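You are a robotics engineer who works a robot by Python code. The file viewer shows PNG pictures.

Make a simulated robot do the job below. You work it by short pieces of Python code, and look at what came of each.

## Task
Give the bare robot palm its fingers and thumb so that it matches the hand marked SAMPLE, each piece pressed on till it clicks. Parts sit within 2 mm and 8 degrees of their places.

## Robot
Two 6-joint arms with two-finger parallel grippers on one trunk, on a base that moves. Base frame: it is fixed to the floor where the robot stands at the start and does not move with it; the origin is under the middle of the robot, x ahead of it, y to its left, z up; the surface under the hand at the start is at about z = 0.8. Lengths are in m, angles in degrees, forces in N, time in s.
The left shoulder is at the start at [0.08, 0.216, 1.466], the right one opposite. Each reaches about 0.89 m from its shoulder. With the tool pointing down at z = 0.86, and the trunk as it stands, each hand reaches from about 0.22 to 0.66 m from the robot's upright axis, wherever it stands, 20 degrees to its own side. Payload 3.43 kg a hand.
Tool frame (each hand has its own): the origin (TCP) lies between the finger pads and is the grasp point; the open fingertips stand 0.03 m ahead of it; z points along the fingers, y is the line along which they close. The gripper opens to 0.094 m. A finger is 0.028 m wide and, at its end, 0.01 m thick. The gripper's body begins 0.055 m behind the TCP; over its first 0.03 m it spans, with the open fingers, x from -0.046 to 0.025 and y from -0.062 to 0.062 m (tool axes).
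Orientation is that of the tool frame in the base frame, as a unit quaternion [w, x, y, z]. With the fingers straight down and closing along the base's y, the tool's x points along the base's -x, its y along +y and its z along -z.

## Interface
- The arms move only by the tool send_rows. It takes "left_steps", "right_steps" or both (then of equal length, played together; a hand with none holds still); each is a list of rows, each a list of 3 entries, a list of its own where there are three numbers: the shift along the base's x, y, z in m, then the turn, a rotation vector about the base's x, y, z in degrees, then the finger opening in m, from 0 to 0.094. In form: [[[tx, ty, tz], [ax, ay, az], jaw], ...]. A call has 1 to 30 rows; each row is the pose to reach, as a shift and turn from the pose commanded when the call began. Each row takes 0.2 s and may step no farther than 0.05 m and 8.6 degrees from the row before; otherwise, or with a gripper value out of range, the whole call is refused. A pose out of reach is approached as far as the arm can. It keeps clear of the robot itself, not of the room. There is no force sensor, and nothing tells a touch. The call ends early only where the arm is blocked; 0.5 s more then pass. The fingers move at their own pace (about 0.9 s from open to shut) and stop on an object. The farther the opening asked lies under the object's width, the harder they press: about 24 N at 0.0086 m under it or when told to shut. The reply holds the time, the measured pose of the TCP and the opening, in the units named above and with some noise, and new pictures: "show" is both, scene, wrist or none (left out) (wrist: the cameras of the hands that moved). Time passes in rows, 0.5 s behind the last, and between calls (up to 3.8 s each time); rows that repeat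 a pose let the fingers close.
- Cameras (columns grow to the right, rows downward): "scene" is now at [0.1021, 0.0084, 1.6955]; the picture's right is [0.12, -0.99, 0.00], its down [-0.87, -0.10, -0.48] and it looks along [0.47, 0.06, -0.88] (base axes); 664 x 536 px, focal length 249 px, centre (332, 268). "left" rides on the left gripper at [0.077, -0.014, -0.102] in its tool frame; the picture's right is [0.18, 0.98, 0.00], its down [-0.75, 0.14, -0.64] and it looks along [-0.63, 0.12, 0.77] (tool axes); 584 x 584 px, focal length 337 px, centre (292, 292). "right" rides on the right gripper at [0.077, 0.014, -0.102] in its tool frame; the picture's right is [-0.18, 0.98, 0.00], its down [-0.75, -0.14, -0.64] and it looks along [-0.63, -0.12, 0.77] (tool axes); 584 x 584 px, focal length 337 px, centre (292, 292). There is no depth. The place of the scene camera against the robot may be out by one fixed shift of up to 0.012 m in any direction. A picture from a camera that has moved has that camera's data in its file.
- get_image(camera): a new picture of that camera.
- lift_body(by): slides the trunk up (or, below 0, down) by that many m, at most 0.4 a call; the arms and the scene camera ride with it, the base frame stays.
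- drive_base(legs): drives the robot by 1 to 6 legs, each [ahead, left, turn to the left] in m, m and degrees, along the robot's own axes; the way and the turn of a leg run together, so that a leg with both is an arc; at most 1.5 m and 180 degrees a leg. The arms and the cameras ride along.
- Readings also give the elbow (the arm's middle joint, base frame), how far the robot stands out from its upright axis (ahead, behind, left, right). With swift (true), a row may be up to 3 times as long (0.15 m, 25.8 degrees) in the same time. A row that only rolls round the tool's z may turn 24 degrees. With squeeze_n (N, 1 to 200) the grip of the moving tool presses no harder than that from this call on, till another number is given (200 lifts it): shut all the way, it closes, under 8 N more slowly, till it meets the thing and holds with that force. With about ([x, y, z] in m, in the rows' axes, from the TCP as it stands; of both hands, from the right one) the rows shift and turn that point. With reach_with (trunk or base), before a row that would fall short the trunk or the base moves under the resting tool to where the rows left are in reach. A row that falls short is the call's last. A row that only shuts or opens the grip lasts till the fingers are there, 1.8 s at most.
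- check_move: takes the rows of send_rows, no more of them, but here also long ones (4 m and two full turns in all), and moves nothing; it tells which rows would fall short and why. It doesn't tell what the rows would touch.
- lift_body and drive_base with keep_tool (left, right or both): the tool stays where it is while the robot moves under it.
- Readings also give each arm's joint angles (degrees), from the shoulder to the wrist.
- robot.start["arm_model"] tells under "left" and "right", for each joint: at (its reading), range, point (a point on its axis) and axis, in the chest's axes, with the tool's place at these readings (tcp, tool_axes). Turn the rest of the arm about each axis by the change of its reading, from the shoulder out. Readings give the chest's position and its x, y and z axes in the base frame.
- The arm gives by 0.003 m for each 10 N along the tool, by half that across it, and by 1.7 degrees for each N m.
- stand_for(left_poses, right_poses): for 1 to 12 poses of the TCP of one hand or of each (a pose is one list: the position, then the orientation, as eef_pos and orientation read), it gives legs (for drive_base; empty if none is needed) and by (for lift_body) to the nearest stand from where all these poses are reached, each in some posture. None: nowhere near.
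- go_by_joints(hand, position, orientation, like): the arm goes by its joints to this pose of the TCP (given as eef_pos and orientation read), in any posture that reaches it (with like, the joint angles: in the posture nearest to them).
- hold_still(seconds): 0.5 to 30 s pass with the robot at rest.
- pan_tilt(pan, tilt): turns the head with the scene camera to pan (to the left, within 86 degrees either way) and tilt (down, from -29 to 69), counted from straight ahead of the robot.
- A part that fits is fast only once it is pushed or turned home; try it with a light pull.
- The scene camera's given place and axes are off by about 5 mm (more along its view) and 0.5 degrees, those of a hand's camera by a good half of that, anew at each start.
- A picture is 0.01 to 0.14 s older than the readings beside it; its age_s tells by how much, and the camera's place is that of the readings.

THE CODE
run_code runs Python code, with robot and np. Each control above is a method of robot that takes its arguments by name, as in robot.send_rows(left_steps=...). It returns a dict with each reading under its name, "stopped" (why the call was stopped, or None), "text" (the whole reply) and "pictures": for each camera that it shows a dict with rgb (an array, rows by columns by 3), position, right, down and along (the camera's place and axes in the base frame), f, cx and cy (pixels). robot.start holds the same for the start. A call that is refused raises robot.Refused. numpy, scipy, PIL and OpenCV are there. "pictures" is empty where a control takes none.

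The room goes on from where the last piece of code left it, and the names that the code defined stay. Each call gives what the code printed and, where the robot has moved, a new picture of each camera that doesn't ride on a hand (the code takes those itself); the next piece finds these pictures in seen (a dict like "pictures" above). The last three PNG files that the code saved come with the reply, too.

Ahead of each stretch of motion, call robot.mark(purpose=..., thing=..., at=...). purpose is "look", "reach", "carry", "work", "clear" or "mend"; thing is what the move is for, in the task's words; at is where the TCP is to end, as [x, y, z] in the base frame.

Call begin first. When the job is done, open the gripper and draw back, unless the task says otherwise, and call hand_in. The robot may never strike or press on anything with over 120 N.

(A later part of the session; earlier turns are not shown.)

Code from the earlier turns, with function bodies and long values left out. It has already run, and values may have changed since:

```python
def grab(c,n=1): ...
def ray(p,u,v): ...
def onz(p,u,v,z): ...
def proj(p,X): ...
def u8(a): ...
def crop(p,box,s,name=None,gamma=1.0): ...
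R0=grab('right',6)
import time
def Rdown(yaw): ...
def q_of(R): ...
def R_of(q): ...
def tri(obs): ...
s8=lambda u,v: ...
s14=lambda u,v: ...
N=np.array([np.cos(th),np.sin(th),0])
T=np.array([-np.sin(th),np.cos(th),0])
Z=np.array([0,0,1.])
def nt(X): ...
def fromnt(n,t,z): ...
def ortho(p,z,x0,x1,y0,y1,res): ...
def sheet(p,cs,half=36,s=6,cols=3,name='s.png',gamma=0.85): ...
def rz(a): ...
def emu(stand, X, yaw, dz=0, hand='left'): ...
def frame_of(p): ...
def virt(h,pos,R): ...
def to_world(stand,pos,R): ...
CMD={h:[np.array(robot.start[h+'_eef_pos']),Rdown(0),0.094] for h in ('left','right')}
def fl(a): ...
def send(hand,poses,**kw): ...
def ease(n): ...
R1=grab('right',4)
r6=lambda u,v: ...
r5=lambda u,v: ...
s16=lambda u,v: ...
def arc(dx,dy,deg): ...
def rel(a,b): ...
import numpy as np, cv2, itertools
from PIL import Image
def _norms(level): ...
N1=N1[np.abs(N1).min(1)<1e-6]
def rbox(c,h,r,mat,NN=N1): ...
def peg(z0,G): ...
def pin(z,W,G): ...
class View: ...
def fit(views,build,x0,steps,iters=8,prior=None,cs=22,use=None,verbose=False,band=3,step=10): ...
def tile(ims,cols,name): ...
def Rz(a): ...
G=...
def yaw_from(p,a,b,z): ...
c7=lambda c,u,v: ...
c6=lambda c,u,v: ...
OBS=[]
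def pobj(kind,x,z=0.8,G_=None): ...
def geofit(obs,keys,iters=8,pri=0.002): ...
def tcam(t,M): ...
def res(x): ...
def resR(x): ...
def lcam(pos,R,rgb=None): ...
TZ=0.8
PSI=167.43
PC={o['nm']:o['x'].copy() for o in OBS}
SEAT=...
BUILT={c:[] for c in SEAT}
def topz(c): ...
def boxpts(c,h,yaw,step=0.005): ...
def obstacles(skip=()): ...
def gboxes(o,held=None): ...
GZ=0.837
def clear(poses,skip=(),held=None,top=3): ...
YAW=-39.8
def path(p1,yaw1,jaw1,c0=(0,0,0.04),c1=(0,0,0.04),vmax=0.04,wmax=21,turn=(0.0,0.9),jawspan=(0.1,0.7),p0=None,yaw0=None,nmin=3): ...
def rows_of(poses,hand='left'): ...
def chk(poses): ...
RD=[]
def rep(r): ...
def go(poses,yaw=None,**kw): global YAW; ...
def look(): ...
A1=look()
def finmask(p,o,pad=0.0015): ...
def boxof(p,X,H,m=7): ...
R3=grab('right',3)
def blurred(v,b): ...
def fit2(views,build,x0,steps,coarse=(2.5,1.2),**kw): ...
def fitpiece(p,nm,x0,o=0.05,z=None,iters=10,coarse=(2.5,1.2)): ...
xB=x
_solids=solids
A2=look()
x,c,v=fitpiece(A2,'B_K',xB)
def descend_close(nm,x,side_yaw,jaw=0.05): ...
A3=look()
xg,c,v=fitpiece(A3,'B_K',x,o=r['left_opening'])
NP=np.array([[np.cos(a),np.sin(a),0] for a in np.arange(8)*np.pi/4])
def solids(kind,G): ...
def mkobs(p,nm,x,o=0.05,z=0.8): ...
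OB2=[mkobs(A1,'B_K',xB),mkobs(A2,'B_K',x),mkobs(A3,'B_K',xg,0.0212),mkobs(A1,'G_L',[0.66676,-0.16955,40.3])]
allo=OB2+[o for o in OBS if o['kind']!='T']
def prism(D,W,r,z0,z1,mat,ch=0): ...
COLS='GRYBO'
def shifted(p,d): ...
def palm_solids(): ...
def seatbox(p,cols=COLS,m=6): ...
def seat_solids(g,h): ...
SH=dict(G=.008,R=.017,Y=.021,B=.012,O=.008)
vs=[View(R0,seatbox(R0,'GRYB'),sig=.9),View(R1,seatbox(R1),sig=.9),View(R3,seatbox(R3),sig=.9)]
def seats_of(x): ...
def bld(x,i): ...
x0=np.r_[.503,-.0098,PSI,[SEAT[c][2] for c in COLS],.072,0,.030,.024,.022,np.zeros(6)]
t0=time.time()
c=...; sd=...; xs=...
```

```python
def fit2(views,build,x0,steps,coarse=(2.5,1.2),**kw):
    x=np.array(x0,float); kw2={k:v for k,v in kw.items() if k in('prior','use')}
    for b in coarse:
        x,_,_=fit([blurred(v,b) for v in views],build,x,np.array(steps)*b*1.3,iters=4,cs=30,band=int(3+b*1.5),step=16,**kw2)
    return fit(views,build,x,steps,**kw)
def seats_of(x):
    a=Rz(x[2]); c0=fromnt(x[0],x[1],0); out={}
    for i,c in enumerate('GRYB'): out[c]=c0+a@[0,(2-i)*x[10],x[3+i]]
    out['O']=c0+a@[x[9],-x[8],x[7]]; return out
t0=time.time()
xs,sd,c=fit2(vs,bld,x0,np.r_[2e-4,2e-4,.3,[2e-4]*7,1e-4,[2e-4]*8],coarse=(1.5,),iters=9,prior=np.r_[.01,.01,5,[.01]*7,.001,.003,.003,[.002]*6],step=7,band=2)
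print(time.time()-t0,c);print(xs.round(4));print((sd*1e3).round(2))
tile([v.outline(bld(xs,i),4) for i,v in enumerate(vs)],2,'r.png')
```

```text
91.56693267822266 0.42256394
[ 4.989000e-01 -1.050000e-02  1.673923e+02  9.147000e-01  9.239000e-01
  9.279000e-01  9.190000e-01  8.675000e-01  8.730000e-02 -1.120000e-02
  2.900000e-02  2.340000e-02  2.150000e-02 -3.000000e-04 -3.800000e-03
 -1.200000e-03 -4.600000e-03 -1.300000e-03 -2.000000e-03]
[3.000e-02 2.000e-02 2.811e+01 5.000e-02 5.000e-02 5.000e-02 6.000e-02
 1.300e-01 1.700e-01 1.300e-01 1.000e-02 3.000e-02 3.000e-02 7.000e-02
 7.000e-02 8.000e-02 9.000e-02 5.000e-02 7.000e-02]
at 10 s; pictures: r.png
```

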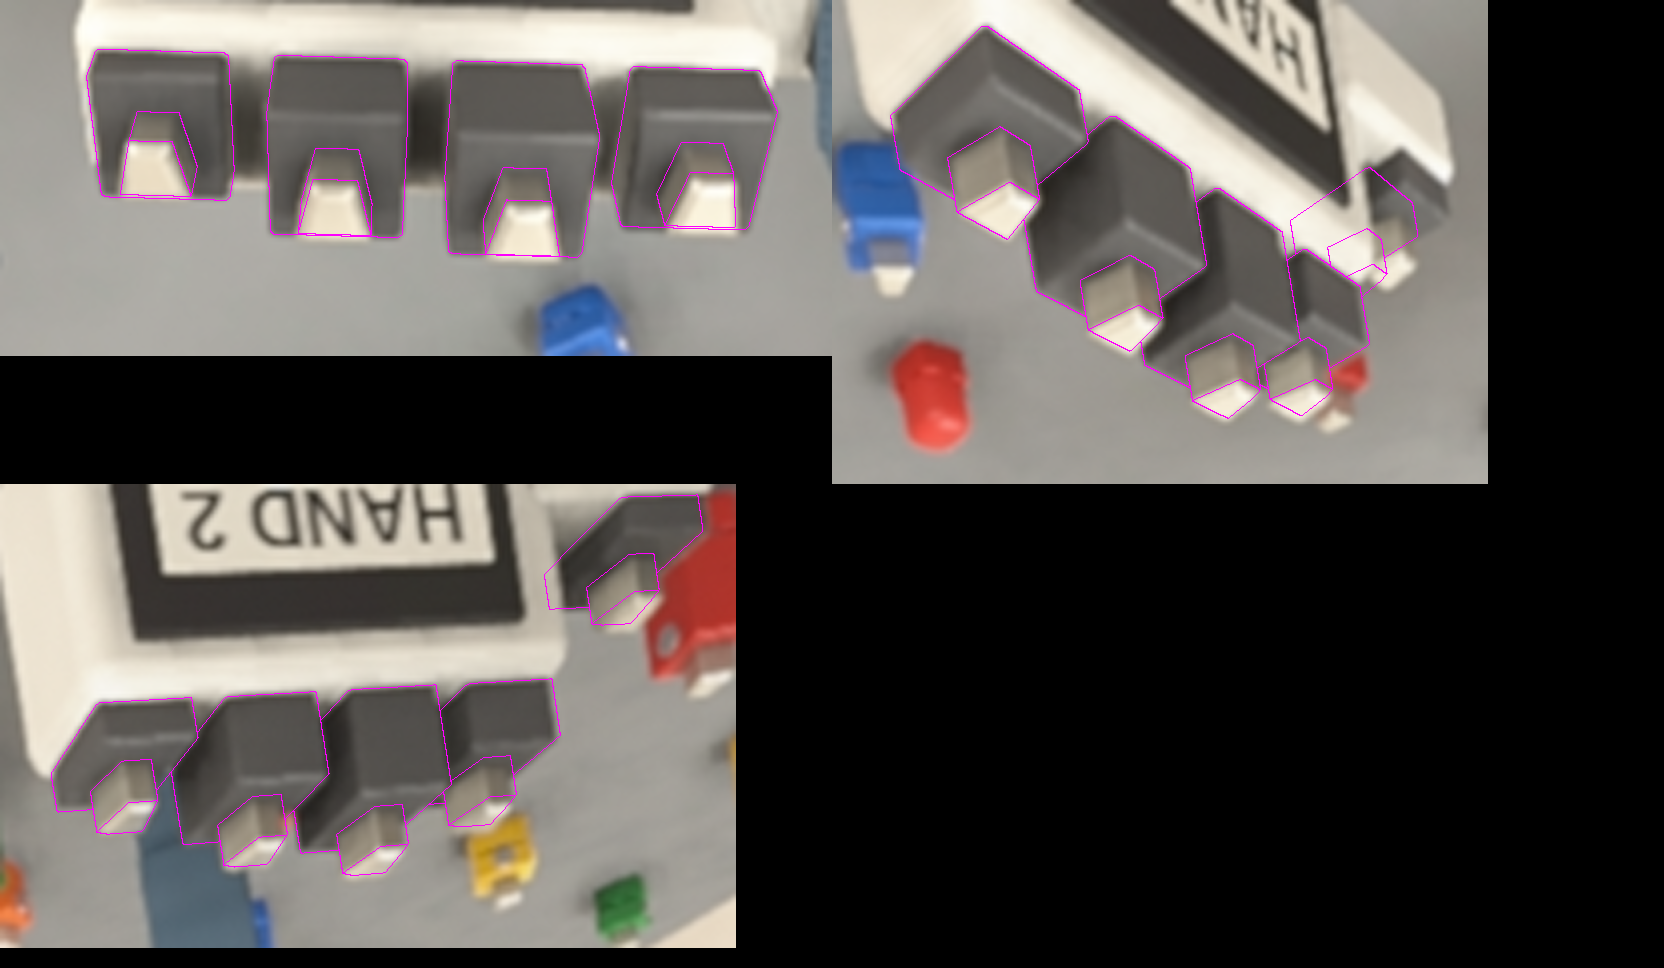

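```python
X,e=tri([(R3,300+838/4,(118)/4),(R1,*r6(928,408))]);print('thumb',nt(X).round(4),e)
X2,e=tri([(R3,300+723/4,(1010-680)/4),(R1,*r6(792,603))]);print('index',nt(X2).round(4),e)
for c,t_,z_ in zip('GRYB',(-.0695,-.0398,-.0102,.0193),(.9125,.9215,.9255,.9168)): SEAT[c]=fromnt(.502,t_,z_)
SEAT['O']=fromnt(.502,.066,.873)
G.update(HK=.0229,HL=.0414,HM=.0304,hl=.0105)
HELD=dict(nm='B_K',pic=A3,x=OB2[2]['x'].copy(),cmd=A3['cmd'],o=0.0212)
del PC['B_K']
yw=PSI-90
tgt=np.r_[SEAT['B'][:2],SEAT['B'][2]+0.010+0.011+(GZ-TZ)]
ps=path(tgt,yw,0.0,c0=(0,0,0.13),c1=(0.03,0.02,0.035),turn=(0.1,0.85)); print(len(ps),clear(ps,held='K'),chk(ps))
robot.mark(purpose='carry',thing='the blue knuckle piece',at=fl(tgt-[0,0,0.021]))
try:
    r=go(ps,yw)
except robot.Refused as e: print('refused',e)
A4=look(); B4=grab('right',6)
tile([np.array(crop(A4,(190,110,390,340),4,None,0.85)),np.array(crop(B4,(400,20,584,250),4,None,0.85))],2,'l.png')
```

```text
thumb [0.4948 0.0544 0.8842] [array([2. , 3.8]), array([-1.3, -4.6])]
index [0.5076 0.0265 0.9201] [array([0.3, 0.5]), array([-0.2, -0.7])]
13 [('colB', (0.011, 'held', 12)), ('colY', (0.0137, 'held', 12)), ('R_T', (0.0227, 'fin1', 0))] every row is in reach
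refused row 3 steps farther than a row can; nothing moved
at 10 s; pictures: scene, l.png
```

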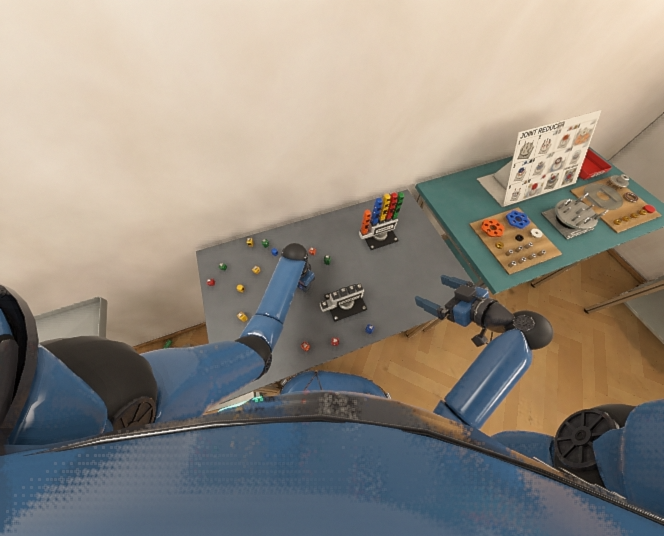

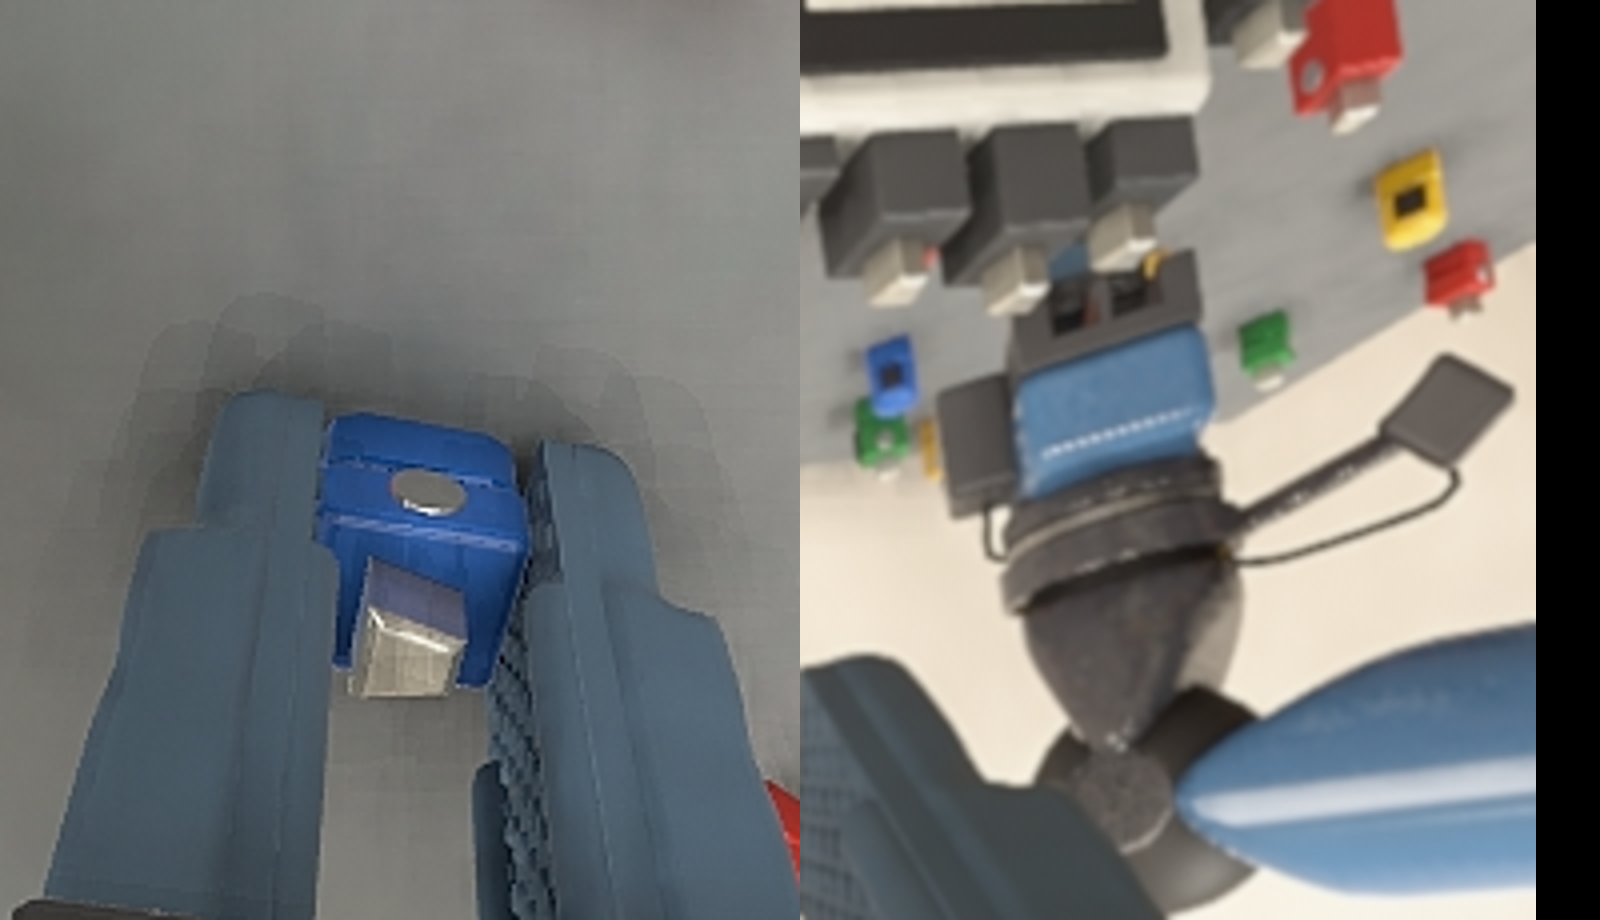

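```python
def path(p1,yaw1,jaw1,c0=(0,0,0.04),c1=(0,0,0.04),vmax=0.04,wmax=8.3,turn=(0.03,0.95),jawspan=(0.1,0.7),p0=None,yaw0=None,nmin=3):
    p0=CMD['left'][0] if p0 is None else np.array(p0); yaw0=YAW if yaw0 is None else yaw0; j0=CMD['left'][2]; p1=np.array(p1,float)
    s=np.linspace(0,1,601); a,b=p0+c0,p1+c1
    C=((1-s)**3)[:,None]*p0+(3*s*(1-s)**2)[:,None]*a+(3*s*s*(1-s))[:,None]*b+(s**3)[:,None]*p1
    sm=lambda u,sp:(lambda w:0.5*w*w*(3-2*w)+0.5*w)(np.clip((u-sp[0])/(sp[1]-sp[0]),0,1))
    Y=yaw0+(yaw1-yaw0)*sm(s,turn); J=j0+(jaw1-j0)*sm(s,jawspan)
    dl=((np.linalg.norm(np.diff(C,axis=0),axis=1)/vmax)**4+(np.diff(Y)/wmax)**4)**.25+1e-9; Lc=np.r_[0,np.cumsum(dl)]
    n=nmin
    while True:
        w=np.ones(n); w[0]=.55; w[-1]=.3
        if n>3: w[-2]=.7
        if w.sum()>=Lc[-1]: break
        n+=1
    ss=np.interp(np.cumsum(w)/w.sum()*Lc[-1],Lc,s)
    return [(np.array([np.interp(u,s,C[:,k]) for k in range(3)]),Rdown(np.interp(u,s,Y)),float(np.interp(u,s,J))) for u in ss]
ps=path(tgt,yw,0.0,c0=(0,0,0.13),c1=(0.03,0.02,0.035),turn=(0.06,0.92)); print(len(ps),clear(ps,held='K'),chk(ps))
r=go(ps,yw)
A4=look(); B4=grab('right',6)
tile([np.array(crop(A4,(190,110,390,340),4,None,0.85)),np.array(crop(B4,(400,20,584,250),4,None,0.85))],2,'l.png')
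```

```text
21 [('colB', (0.011, 'held', 20)), ('colY', (0.0137, 'held', 20)), ('R_T', (0.0227, 'fin1', 0))] every row is in reach
t 15.0 cmd [ 0.4942 -0.0904  0.9748] yaw 77.4 err mm [ 1.   1.8 -0.8] deg [ 0.25  0.05 -0.02] open 0.0212 j [-27.4, 5.2, 0.0, 104.3, -0.1, -109.7, 144.7] trunk 0.043
at 15 s; pictures: scene, l.png
```

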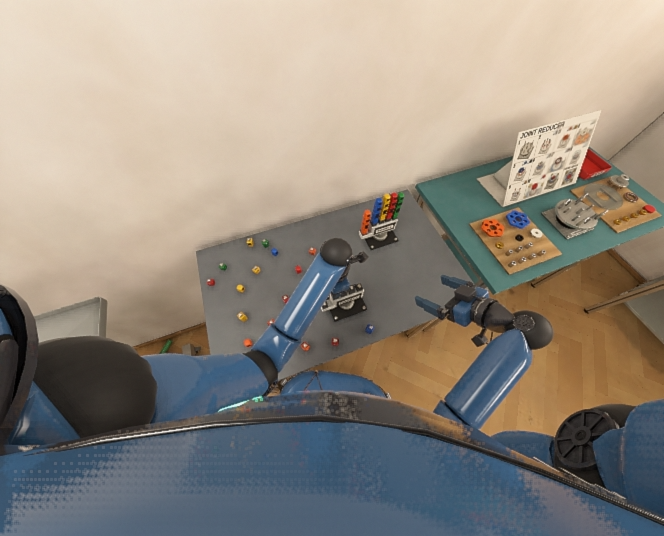

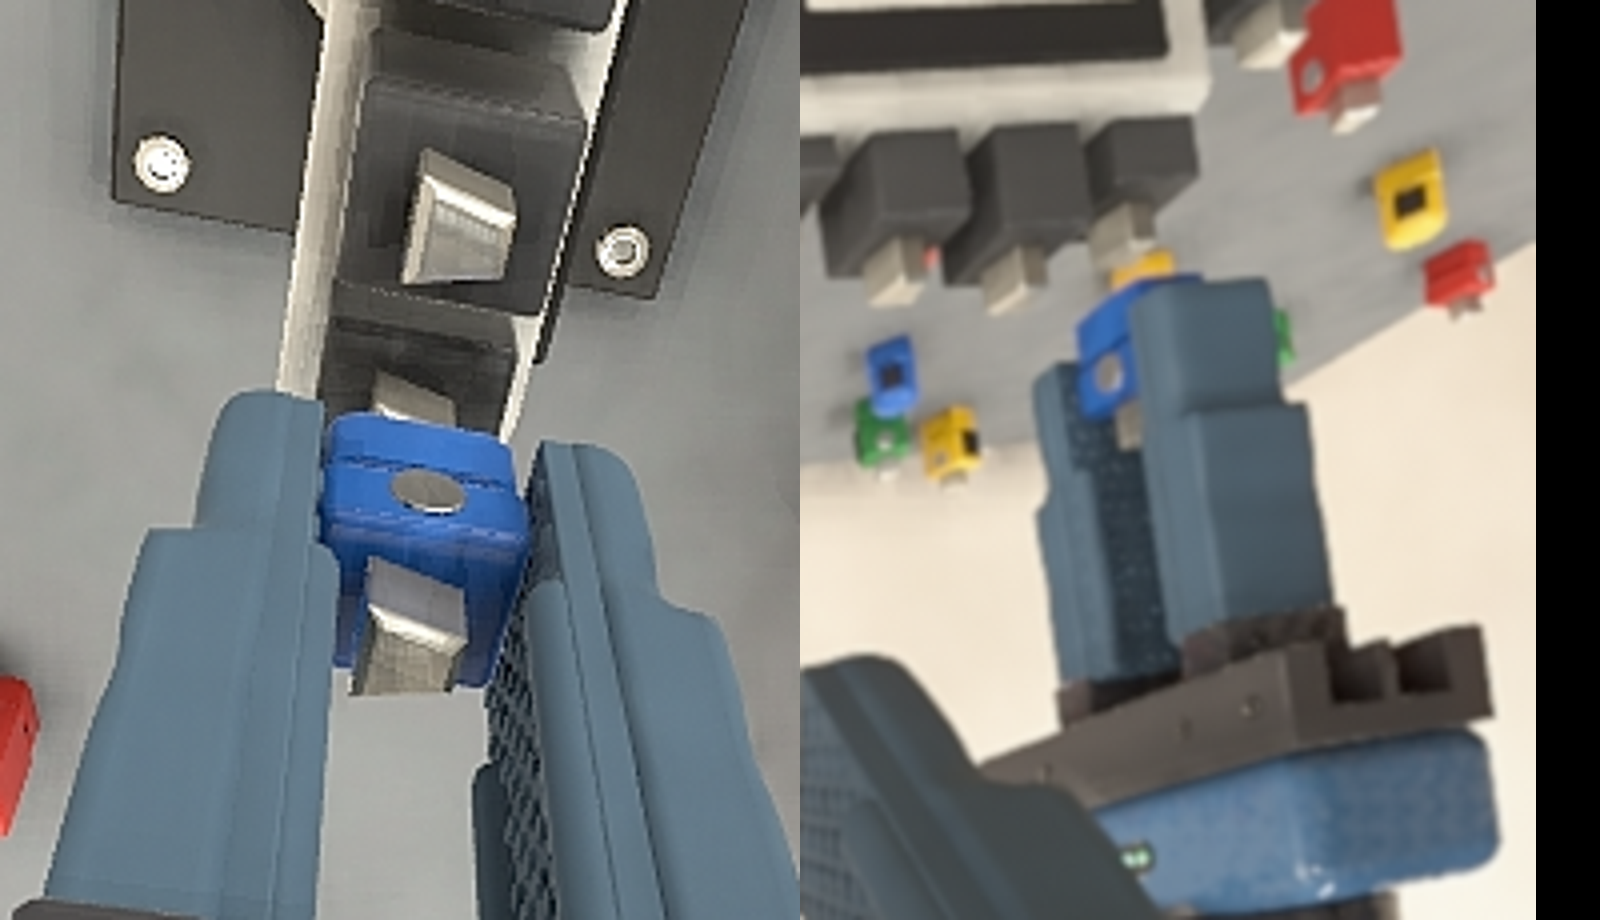

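```python
def gripmask(p,pos,R,o,pad=0.001):
    m=np.ones(p['rgb'].shape[:2],np.uint8)
    for s_ in (1,-1):
        for (y0,y1,z0,z1,w) in ((o/2+.0012,o/2+.012,0.0,.0305,.0142),(o/2+.0012,o/2+.019,-.05,.016,.0145)):
            X=np.array([[a*(w+pad),s_*b,z] for a in (1,-1) for b in (y0,y1+pad) for z in (z0,z1+pad)])
            if s_*(R.inv().apply(p['position']-pos))[1]<0: continue
            cv2.fillConvexPoly(m,cv2.convexHull(np.round(proj(p,R.apply(X)+pos)-.5).astype(np.int32)),0)
    return m>0
G.update(sD=.024,sW=.022)
SH=dict(G=.008,R=.0172,Y=.0212,B=.0123,O=.008)
def rowof(x):
    a=Rz(x[3]); return {c:x[:3]+a@[0,(2-i)*x[4],dz] for i,(c,dz) in enumerate(zip('GRYB',(x[5],x[6],0,x[7])))}
cmdp,cmdR=CMD['left'][0],CMD['left'][1]
HK=solids('K',G)
heldL=(HK,cmdp+cmdR.apply([-.0002,0,.037]),Rz(PSI))
vL=View(A4,(250,0,375,225),ss=2,mask=finmask(A4,.0212))
vs=[vL,View(R0,seatbox(R0,'GRYB'),ss=2,sig=.9),View(R1,seatbox(R1,'GRYB'),ss=2,sig=.9),View(R3,seatbox(R3,'GRYB'),ss=2,sig=.9)]
def bld(x,i):
    g=dict(G,sD=x[8],sW=x[9]); sh=np.zeros(3) if i==0 else x[7+3*i:10+3*i]
    o=[(seat_solids(g,s_[2]-x[2]-x[5]+x[19]),s_+sh,Rz(x[3])) for c,s_ in rowof(x).items()]
    return o+([heldL] if i==0 else [])
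for i,v in enumerate(vs): v.act=list(range(10))+[19]+([] if i==0 else [7+3*i,8+3*i,9+3*i])
# start: put the yellow peg where the left camera sees it
Xy=onz(A4,190+462/4,110+228/4,0.9355); print(nt(Xy))
Xr=[onz(p,*q,0.9355) for p,q in ((R0,r5(626,848)),(R1,r6(678,600)),(R3,(300+612/4,(1058-680)/4)))]
x0=np.r_[Xy[0],Xy[1],.9255,PSI,.030,-.0132,-.004,-.0089,.024,.022,np.concatenate([q-Xy for q in Xr]),.008]
t0=time.time()
xs,sd,c=fit2(vs,bld,x0,np.r_[[2e-4]*3,.3,1e-4,[2e-4]*15],coarse=(1.5,),iters=9,prior=np.r_[[.01]*3,5,.001,[.003]*5,[.002]*9,.003],step=7,band=2,use=(0,1,2,3))
print(time.time()-t0,c);print(xs.round(4),nt(xs[:3]));print((sd*1e3).round(2))
tile([vL.outline(bld(xs,0),4),vs[3].outline(bld(xs,3),4)],2,'r.png')
```

```text
[ 0.50235592 -0.01192512  0.9355    ]
99.34212374687195 0.497174
[ 4.879000e-01 -1.204000e-01  9.284000e-01  1.674071e+02  2.920000e-02
 -1.370000e-02 -4.100000e-03 -8.100000e-03  2.350000e-02  2.160000e-02
 -2.200000e-03  1.600000e-03 -1.600000e-03 -1.400000e-03 -3.000000e-04
 -3.000000e-03 -7.500000e-03  3.000000e-04 -2.000000e-03  8.100000e-03] [ 0.50242851 -0.01136536  0.92841289]
[1.000e-02 1.000e-02 3.000e-02 1.217e+01 1.000e-02 4.000e-02 3.000e-02
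 4.000e-02 2.000e-02 2.000e-02 3.000e-02 2.000e-02 5.000e-02 5.000e-02
 5.000e-02 5.000e-02 6.000e-02 4.000e-02 5.000e-02 3.000e-02]
at 15 s; pictures: r.png
```

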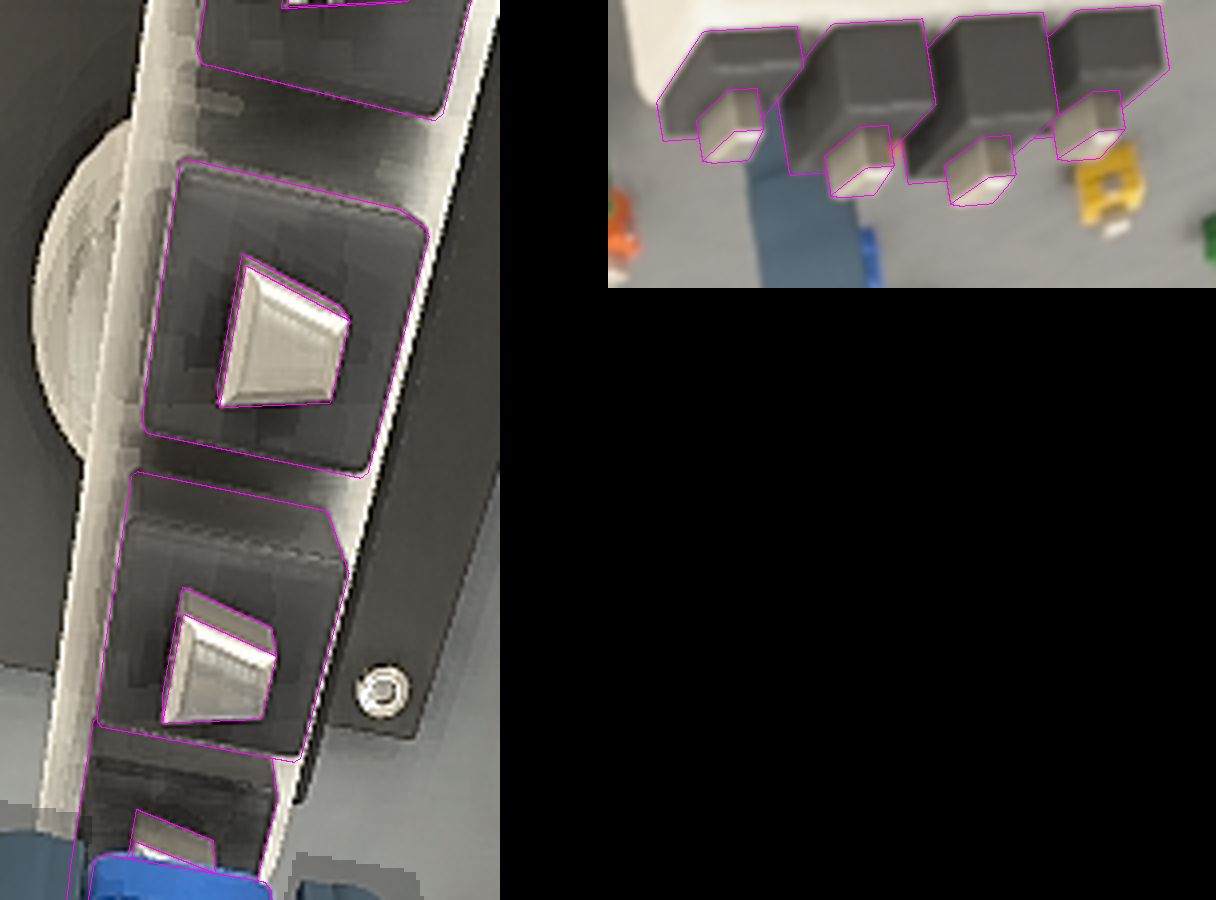

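```python
xs0=xs.copy()
def rowk(c0,k): 
    a=Rz(167.42); return {c:c0+a@np.array([0,(2-i)*.0292,dz])*k for i,(c,dz) in enumerate(zip('GRYB',(-.0135,-.0041,0,-.0085)))}
def bld(x,i):
    k=x[3]; g=dict(G,sD=.0235*k,sW=.0216*k); sh=np.zeros(3) if i==0 else x[8:11]
    # x[:3] = blue seat
    c0=x[:3]-rowk(np.zeros(3),k)['B']
    o=[(seat_solids(g,s_[2]-c0[2]+.0216*k),s_+sh,Rz(167.42)) for c,s_ in rowk(c0,k).items()]
    return o+[(HK,cmdp+cmdR.apply(x[4:7])+sh,Rz(x[7]))]
vL=View(A4,(250,0,375,295),ss=2,mask=finmask(A4,.0212))
shR=np.array([-.0075,.0003,-.002])
B4s=shifted(B4,-shR)
vR=View(B4,(375,45,515,140),ss=3,sig=.9,mask=gripmask(B4s,cmdp,cmdR,.0212))
x0=np.r_[rowof(xs0)['B'],1.0,-.0002,0,.037,PSI,shR]
t0=time.time()
xa,sd,c=fit2([vL,vR],bld,x0,np.r_[[2e-4]*3,.003,[2e-4]*3,.5,[2e-4]*3],coarse=(2.5,1.3),iters=10,prior=np.r_[[.01]*3,.03,.003,.002,.0005,2,[.004]*3],step=7,band=2)
print(time.time()-t0,c);print(xa.round(4),nt(xa[:3]));print((sd*1e3).round(2))
print('seat - held bottom (n,t,z) mm',(nt(xa[:3]-cmdp-cmdR.apply(xa[4:7]))*1e3).round(2))
tile([vL.outline(bld(xa,0),4)[400:],vR.outline(bld(xa,1),7)],2,'r.png')
```

```text
101.16574740409851 0.5956951
[ 4.94200e-01 -9.12000e-02  9.18200e-01  1.00670e+00  7.00000e-04
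 -2.00000e-04  3.63000e-02  1.67011e+02 -3.10000e-03  2.10000e-03
 -2.90000e-03] [0.50223261 0.01857353 0.91819091]
[1.000e-02 2.000e-02 3.000e-02 2.700e-01 3.000e-02 2.000e-02 3.000e-02
 8.692e+01 8.000e-02 5.000e-02 6.000e-02]
seat - held bottom (n,t,z) mm [ 7.00e-02 -2.00e-02 -2.03e+01]
at 15 s; pictures: r.png
```

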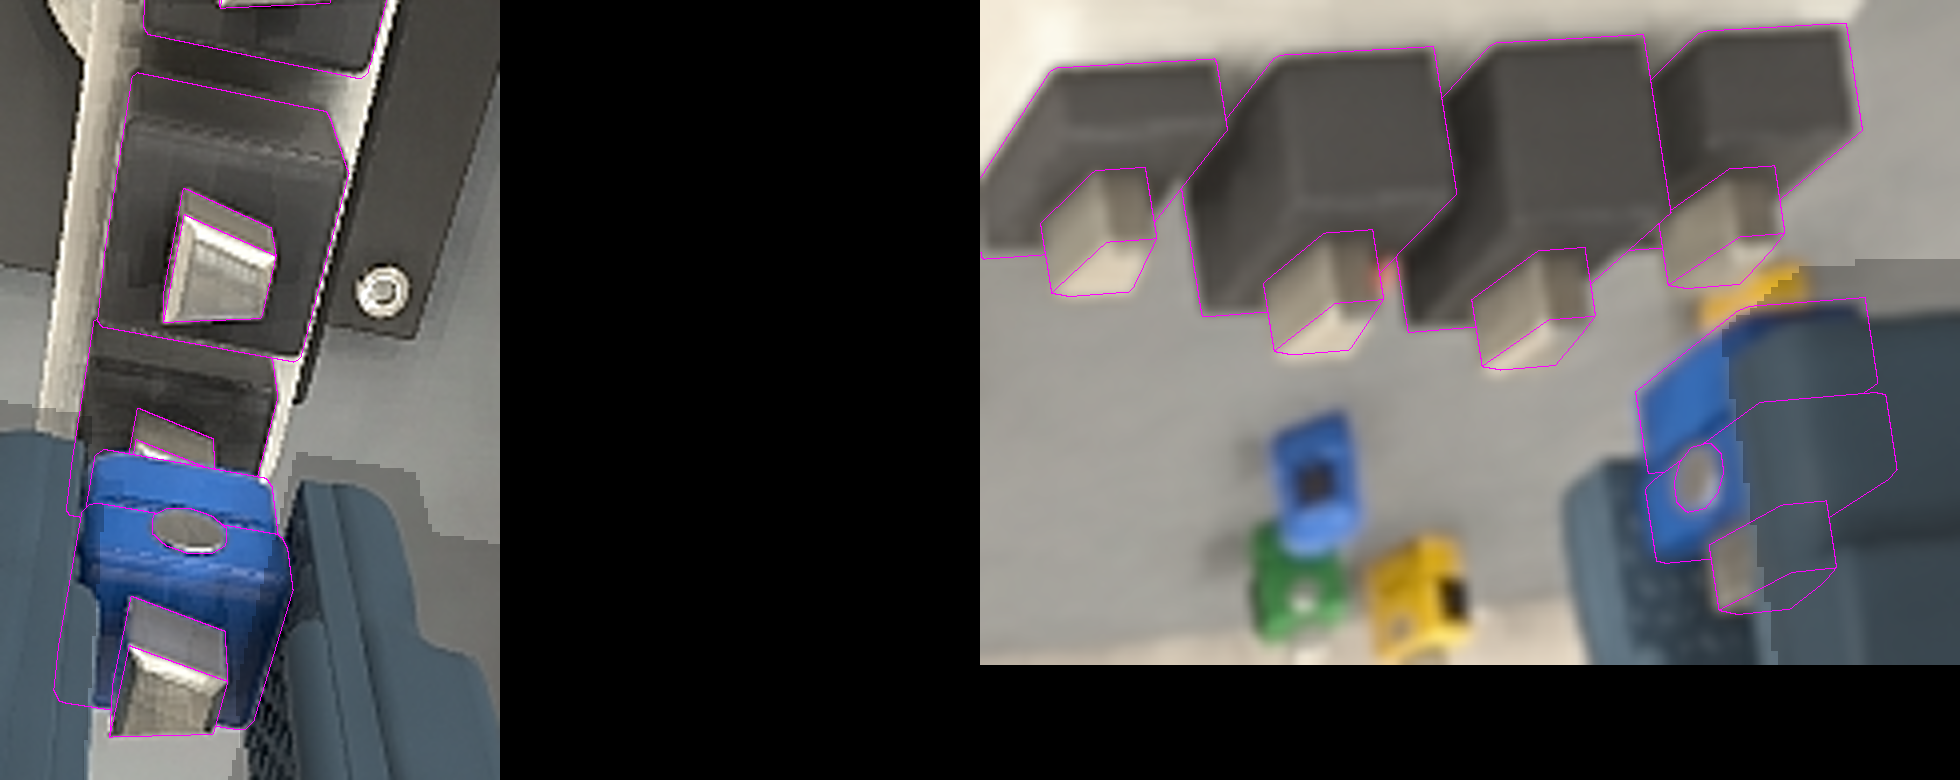

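```python
SK={k:solids(k,G) for k in 'KLMT'}
G.update(sD=.0236,sW=.0217)
SH=dict(G=.0081,R=.0176,Y=.0217,B=.0132,O=.008)
_r=rowk(xa[:3]-rowk(np.zeros(3),1.005)['B'],1.005)
for c in 'GRYB': SEAT[c]=_r[c]
def col_objs(c):
    o=[(seat_solids(G,SH[c]),SEAT[c].copy(),Rz(PSI))]; z=SEAT[c][2]
    for k in BUILT[c]: o.append((SK[k],np.r_[SEAT[c][:2],z],Rz(PSI))); z+=G['H'+k]
    return o
def perp(p,X):
    d=X-p['position']; d/=np.linalg.norm(d); a=np.cross(d,Z); a/=np.linalg.norm(a); return a,np.cross(a,d),d
def fitshift(p,mask,objs,movers,use,X,box,sig,yawfree=False,coarse=(2.2,1.1),s0=np.zeros(3),horiz=False):
    a,b,d=perp(p,X)
    if horiz: a,b=N,T
    v=View(p,box,ss=3,sig=sig,mask=mask); sc=np.linalg.norm(X-p['position'])/337
    def bl(x,i):
        s_=s0+a*x[0]+b*x[1]
        return [(S,q+s_,Rz(x[2])@R if yawfree and j in use else R) if j in movers else (S,q,R) for j,(S,q,R) in enumerate(objs)]
    x,sd,c=fit2([v],bl,[0,0,0] if yawfree else [0,0],[sc*.35,sc*.35,.6][:3 if yawfree else 2],coarse=coarse,iters=8,use=use,band=2,step=9)
    return s0+a*x[0]+b*x[1],(x[2] if yawfree else 0),c,v,bl(x,0)
RSH=np.array([-.0031,.0021,-.0029])
def align(c,k,A,B,o,hx=None,extra=()):
    global RSH
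    cp,cR=CMD['left'][0],CMD['left'][1]
    side=np.sign(cR.apply([0,1,0])@-N)
    h0=cp+cR.apply(hx if hx is not None else [0,-side*(0 if k=='K' else .0008),GZ-TZ])
    i=COLS.index(c); near=[d for d in COLS if abs(COLS.index(d)-i)==1]
    objs=col_objs(c); it=len(objs)-1; use=[it]
    for d in near:
        objs+=col_objs(d)
        if d in extra: use.append(len(objs)-1)
    ih=len(objs); objs.append((SK[k],h0,Rz(PSI))); t0=np.r_[SEAT[c][:2],topz(c)]
    Hh=G['H'+k]+(0 if k=='T' else .01); Ht=G['H'+BUILT[c][-1]] if BUILT[c] else SH[c]
    def bx(p,X,H,m):
        Q=np.array([X+a*N+b*T+z*Z for a in (-.0125,.0125) for b in (-.011,.011) for z in (0,H)]); uv=proj(p,Q); return np.r_[uv.min(0)-m,uv.max(0)+m]
    def tb(p,s_,m):
        b=[bx(p,np.r_[SEAT[d][:2],topz(d)-Ht]+s_,Ht+.01,m) for d in [c]+list(extra)]; b=np.array(b); return np.r_[b[:,:2].min(0),b[:,2:].max(0)]
    mL=finmask(A,o)
    sh,yh,ch,vh,oh=fitshift(A,mL,objs,[ih],[ih],h0+Z*Hh/2,bx(A,h0,Hh,8),.45,yawfree=True,horiz=True)
    st_,yt,ct,vt,ot=fitshift(A,mL,oh,list(range(ih)),use,t0,tb(A,0,9),.45,horiz=True)
    hL,tL=h0+sh,t0+st_
    out=dict(hL=hL,tL=tL,yh=yh,relL=tL-hL,cost=[ch,ct])
    vv=View(A,np.r_[np.minimum(vh.box[:2],vt.box[:2]),np.maximum(vh.box[2:],vt.box[2:])],mask=mL); ims=[vv.outline(ot,4)]
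    if B is not None:
        ob=[(S,q+RSH,R) for S,q,R in ot]
        mR=gripmask(shifted(B,-RSH),cp,cR,o)
        s1,_,c1,v1,o1=fitshift(B,mR,ob,list(range(ih+1)),use,tL+RSH,tb(B,RSH+st_,7),.9)
        mR=gripmask(shifted(B,-RSH-s1),cp,cR,o)
        s2,_,c2,v2,o2=fitshift(B,mR,o1,[ih],[ih],hL+RSH+Z*Hh/2,bx(B,hL+RSH+s1,Hh,6),.9,coarse=(1.2,))
        a,b,_=perp(B,tL+RSH); dL=tL-A['position']; dL/=-dL[2]
        # the held piece appears shifted by s2 against the target: the target really lies at tL+lam*dL
        M=np.array([a@dL,b@dL]); y=-np.array([a@s2,b@s2]); lam=M@y/(M@M)
        out.update(lam=lam,res=np.cross(M/np.linalg.norm(M),y-M*lam) if False else (M[0]*y[1]-M[1]*y[0])/np.linalg.norm(M),rel=tL+lam*dL-hL,s1=s1); out['cost']+=[c1,c2]
        RSH=RSH+s1
        vv=View(B,np.r_[np.minimum(v1.box[:2],v2.box[:2]),np.maximum(v1.box[2:],v2.box[2:])],mask=mR); ims.append(vv.outline(o2,7))
    else: out['rel']=out['relL']
    w=sum(i.shape[1] for i in ims); im=np.zeros((max(i.shape[0] for i in ims),w,3),np.uint8); u=0
    for i in ims: im[:i.shape[0],u:u+i.shape[1]]=i; u+=i.shape[1]
    Image.fromarray(im).save('a.png')
    f=lambda X:(nt(X)*1e3).round(2)
    print('held in tool',(cR.inv().apply(hL-cp)*1e3).round(2),'yaw %.1f'%yh,'target shift',f(st_),'relL',f(out['relL']),'rel',f(out['rel']),'lam %.2f res %.2f'%(out.get('lam',0)*1e3,out.get('res',0)*1e3),'cost',np.round(out['cost'],2))
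    return out
t0=time.time(); al=align('B','K',A4,B4,.0212,extra=('Y',)); print(time.time()-t0)
```

```text
held in tool [ 0.25 -0.04 37.  ] yaw -0.2 target shift [-0.1   0.06  0.  ] relL [  0.09  -0.42 -19.61] rel [-1.00e-02  7.00e-02 -2.06e+01] lam 0.99 res 0.19 cost [0.74 0.7  0.32 0.35]
13.605319023132324
at 15 s; pictures: a.png
```

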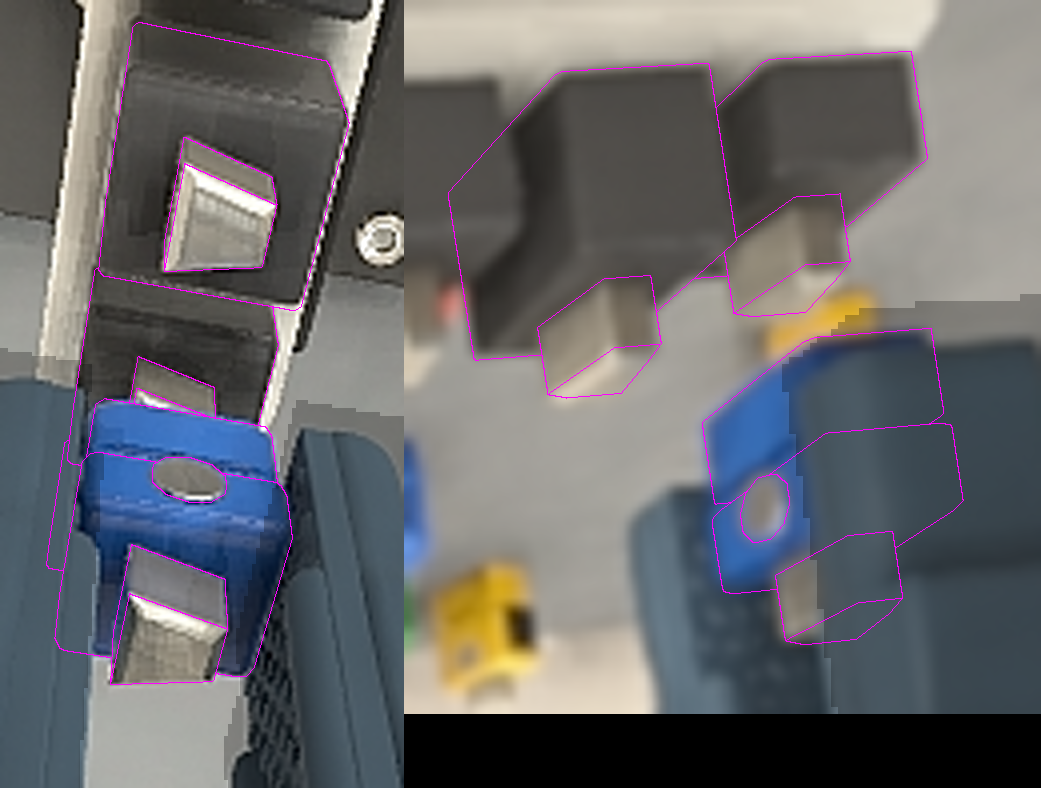

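```python
def line(p1,n,jaw=0.0,p0=None):
    p0=CMD['left'][0] if p0 is None else p0; return [(p0+(np.array(p1)-p0)*s,CMD['left'][1],jaw) for s in ease(n)]
P_seat=CMD['left'][0]+al['rel']
robot.mark(purpose='work',thing='press the blue knuckle onto the index peg',at=fl(P_seat))
r=go(line(P_seat,5))
def track(p0,p1,box,mask=None):
    u0,v0,u1,v1=[int(x) for x in box]
    g=lambda p:cv2.GaussianBlur(p['rgb'].astype(np.float32),(0,0),.8)
    a,b=g(p0),g(p1); m=14
    tpl=a[v0:v1,u0:u1]; U0,V0=max(u0-m,0),max(v0-m,0); reg=b[V0:v1+m,U0:u1+m]
    c=cv2.matchTemplate(reg,tpl,cv2.TM_CCOEFF_NORMED); j,i=np.unravel_index(c.argmax(),c.shape)
    sub=lambda l,c_,r_:(l-r_)/(2*(l-2*c_+r_))
    di=sub(*c[j,i-1:i+2]) if 0<i<c.shape[1]-1 else 0; dj=sub(*c[j-1:j+2,i]) if 0<j<c.shape[0]-1 else 0
    return np.array([U0+i+di-u0,V0+j+dj-v0]),c.max()
def heldbox(A,hL,k,cmd):
    cp,yw_=cmd; R=Rdown(yw_); X=hL+R.apply([.0103,0,0]); z=G['H'+k]-(G['pz'] if k!='T' else .016)
    uv=proj(A,X+Z*z); return (uv[0]-13,uv[1]-11,uv[0]+13,uv[1]+11)
def both(name='l.png',rb=(400,20,584,200)):
    A=look(); B=grab('right',4)
    tile([np.array(crop(A,(205,140,375,320),4,None,0.85)),np.array(crop(B,rb,4,None,0.85))],2,name); return A,B
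A5,B5=both(); hb=heldbox(A4,al['hL'],'K',A4['cmd']); print('slip px',track(A4,A5,hb))
```

```text
t 16.4 cmd [ 0.4942 -0.0903  0.9542] yaw 77.4 err mm [ 2.1  0.4 -0. ] deg [ 0.09  0.07 -0.02] open 0.0212 j [-27.4, 4.7, 0.0, 101.5, 0.0, -106.3, 144.7] trunk 0.043  
slip px (array([ 0.0225669, -0.0800308]), np.float32(0.7091757))
at 16 s; pictures: scene, l.png
```

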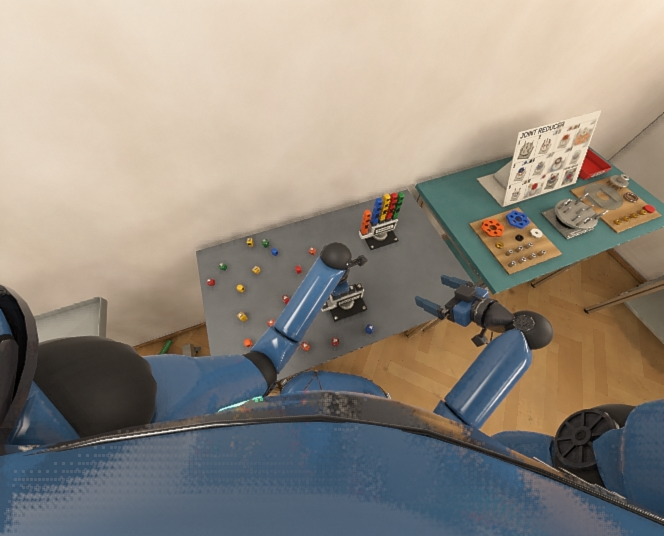

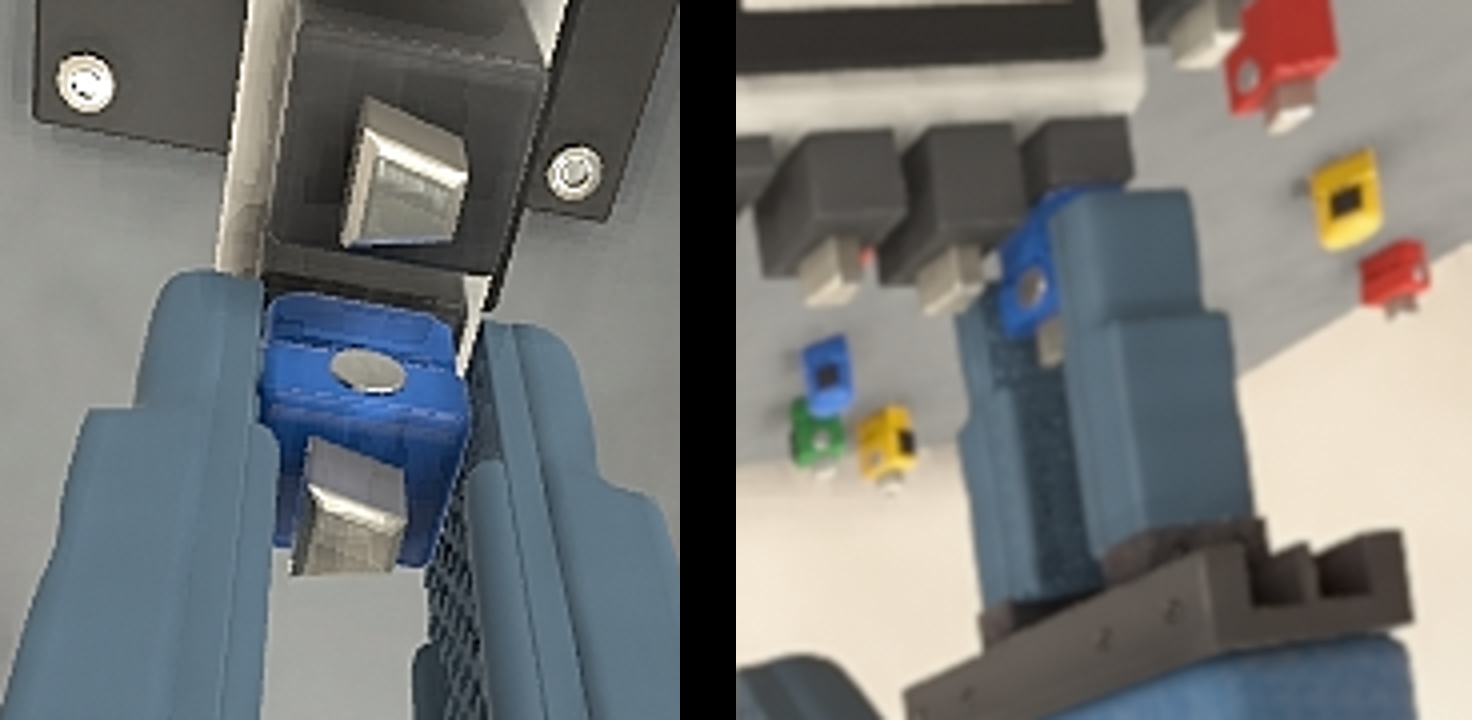

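```python
al5=align('B','K',A5,B5,.0212,extra=('Y',))
r=go(line(P_seat-[0,0,.004],3))
A6,B6=both(); print('slip px',track(A5,A6,hb),'bg px',track(A5,A6,(280,155,335,210)),'finger in right cam',track(B5,B6,(475,60,530,110)),'palm in right cam',track(B5,B6,(400,25,460,95)))
al6=align('B','K',A6,B6,.0212,extra=('Y',))
```

```text
held in tool [ 0.25 -0.06 37.  ] yaw -0.1 target shift [0.08 0.05 0.  ] relL [ 0.25 -0.5   0.99] rel [ 0.04  0.6  -0.94] lam 1.93 res 0.23 cost [0.82 0.71 0.31 0.34]
t 17.2 cmd [ 0.4942 -0.0903  0.9502] yaw 77.4 err mm [2.1 0.5 4. ] deg [ 0.07 -0.09 -0.02] open 0.0212 j [-27.4, 4.7, 0.0, 101.3, 0.0, -106.2, 144.7] trunk 0.043  
slip px (array([ 0.01114134, -0.01044318]), np.float32(0.99834776)) bg px (array([-0.03912777, -0.03923879]), np.float32(0.99773043)) finger in right cam (array([-1.01169396,  0.09684983]), np.float32(0.9988571)) palm in right cam (array([-0.80776678,  0.10509392]), np.float32(0.99865144))
held in tool [ 0.24 -0.05 37.  ] yaw -0.3 target shift [ 0.51 -1.29  0.  ] relL [ 0.7  -1.85  4.99] rel [ 0.67 -1.64  4.64] lam 0.35 res 2.95 cost [0.79 0.76 0.34 0.29]
at 17 s; pictures: scene, l.png, a.png
```

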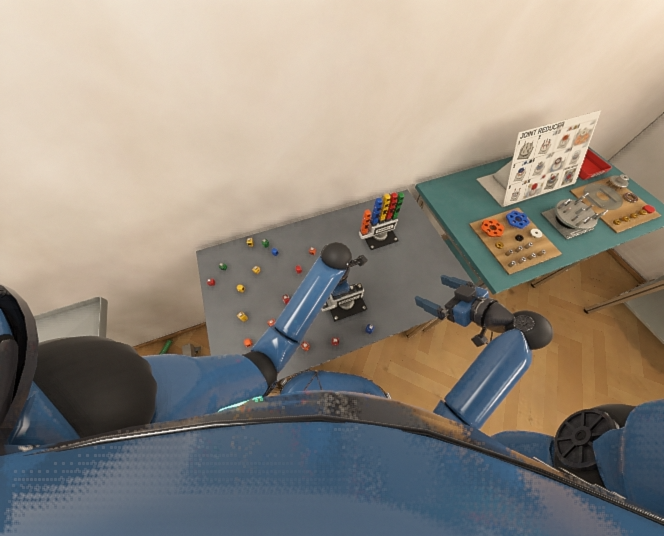

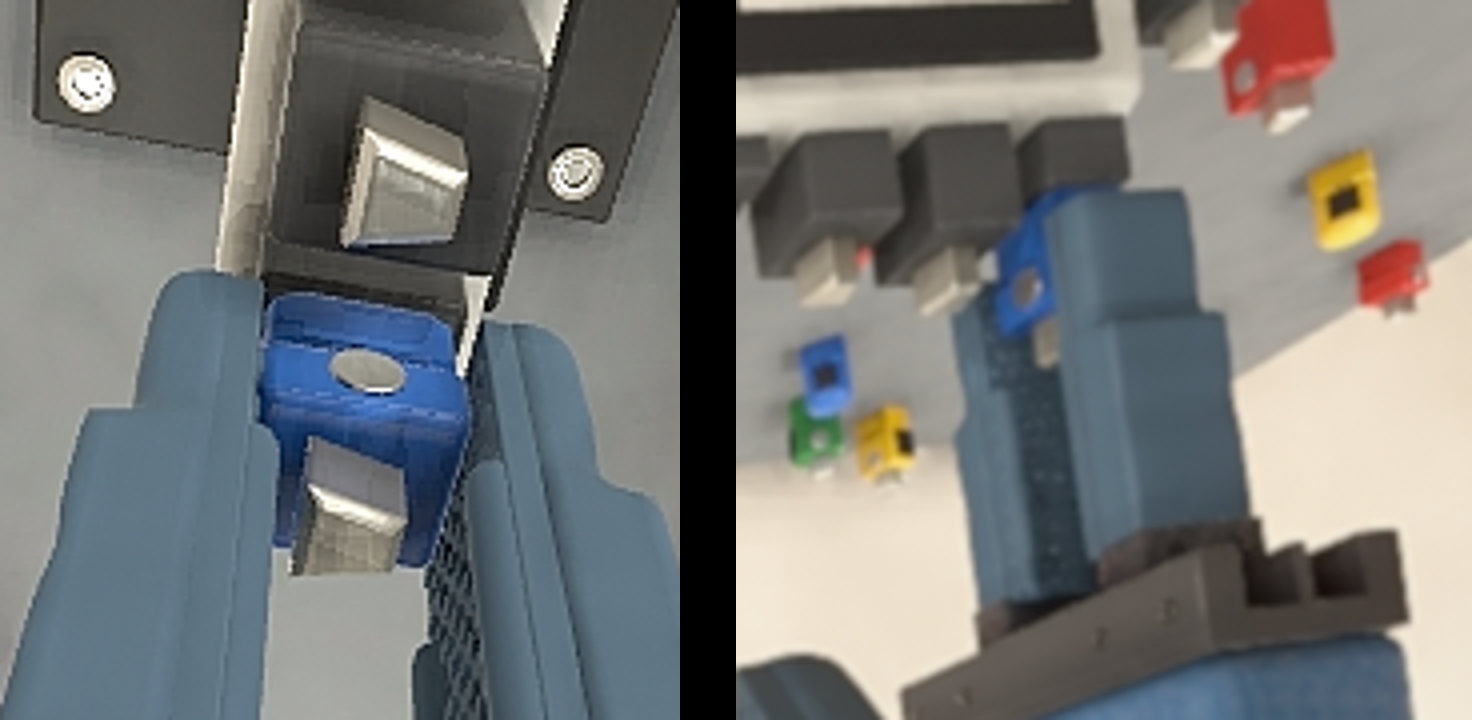

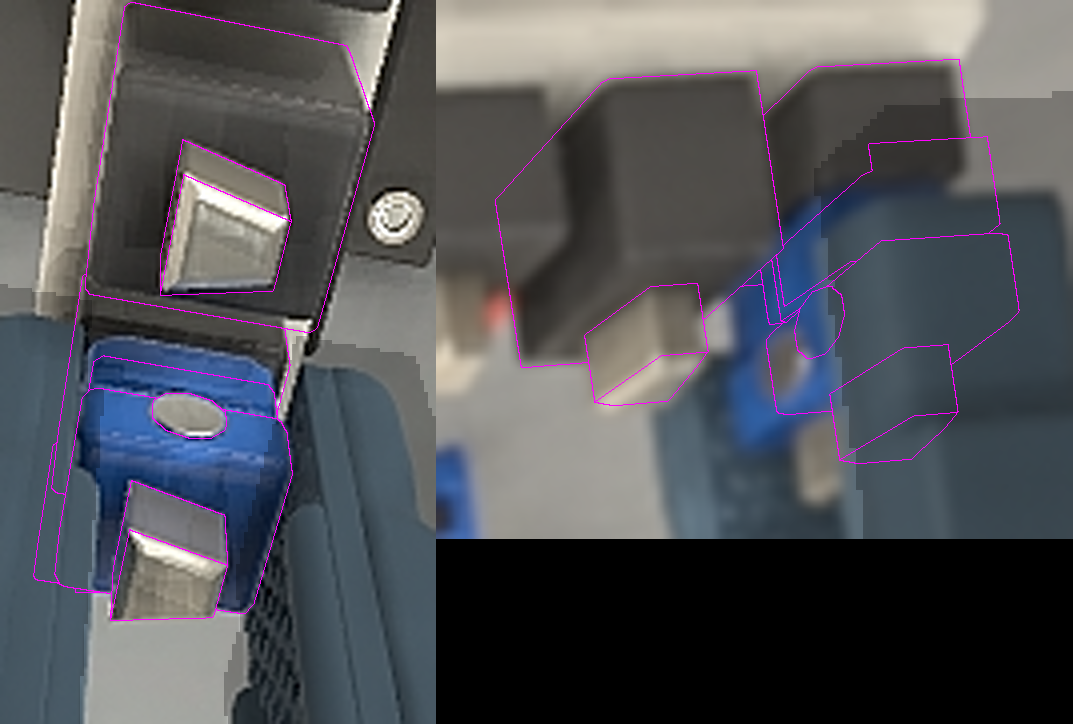

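```python
z5=RD[-2][4]['left_eef_pos'][2]
r=go(line(P_seat-[0,0,.007],2))
A7=look(); print('dz mm',(r['left_eef_pos'][2]-z5)*1e3,'slip px',track(A5,A7,hb),'bg px',track(A5,A7,(280,155,335,210)))
```

```text
t 17.8 cmd [ 0.4942 -0.0903  0.9472] yaw 77.4 err mm [2.1 0.6 6.9] deg [-0.07  0.09 -0.02] open 0.0212 j [-27.3, 4.7, 0.0, 101.3, 0.1, -106.0, 144.5] trunk 0.043  
dz mm -0.10000000000010001 slip px (array([ 0.03286402, -0.01933667]), np.float32(0.998032)) bg px (array([-0.00961093, -0.19779371]), np.float32(0.99568987))
at 18 s; pictures: scene
```

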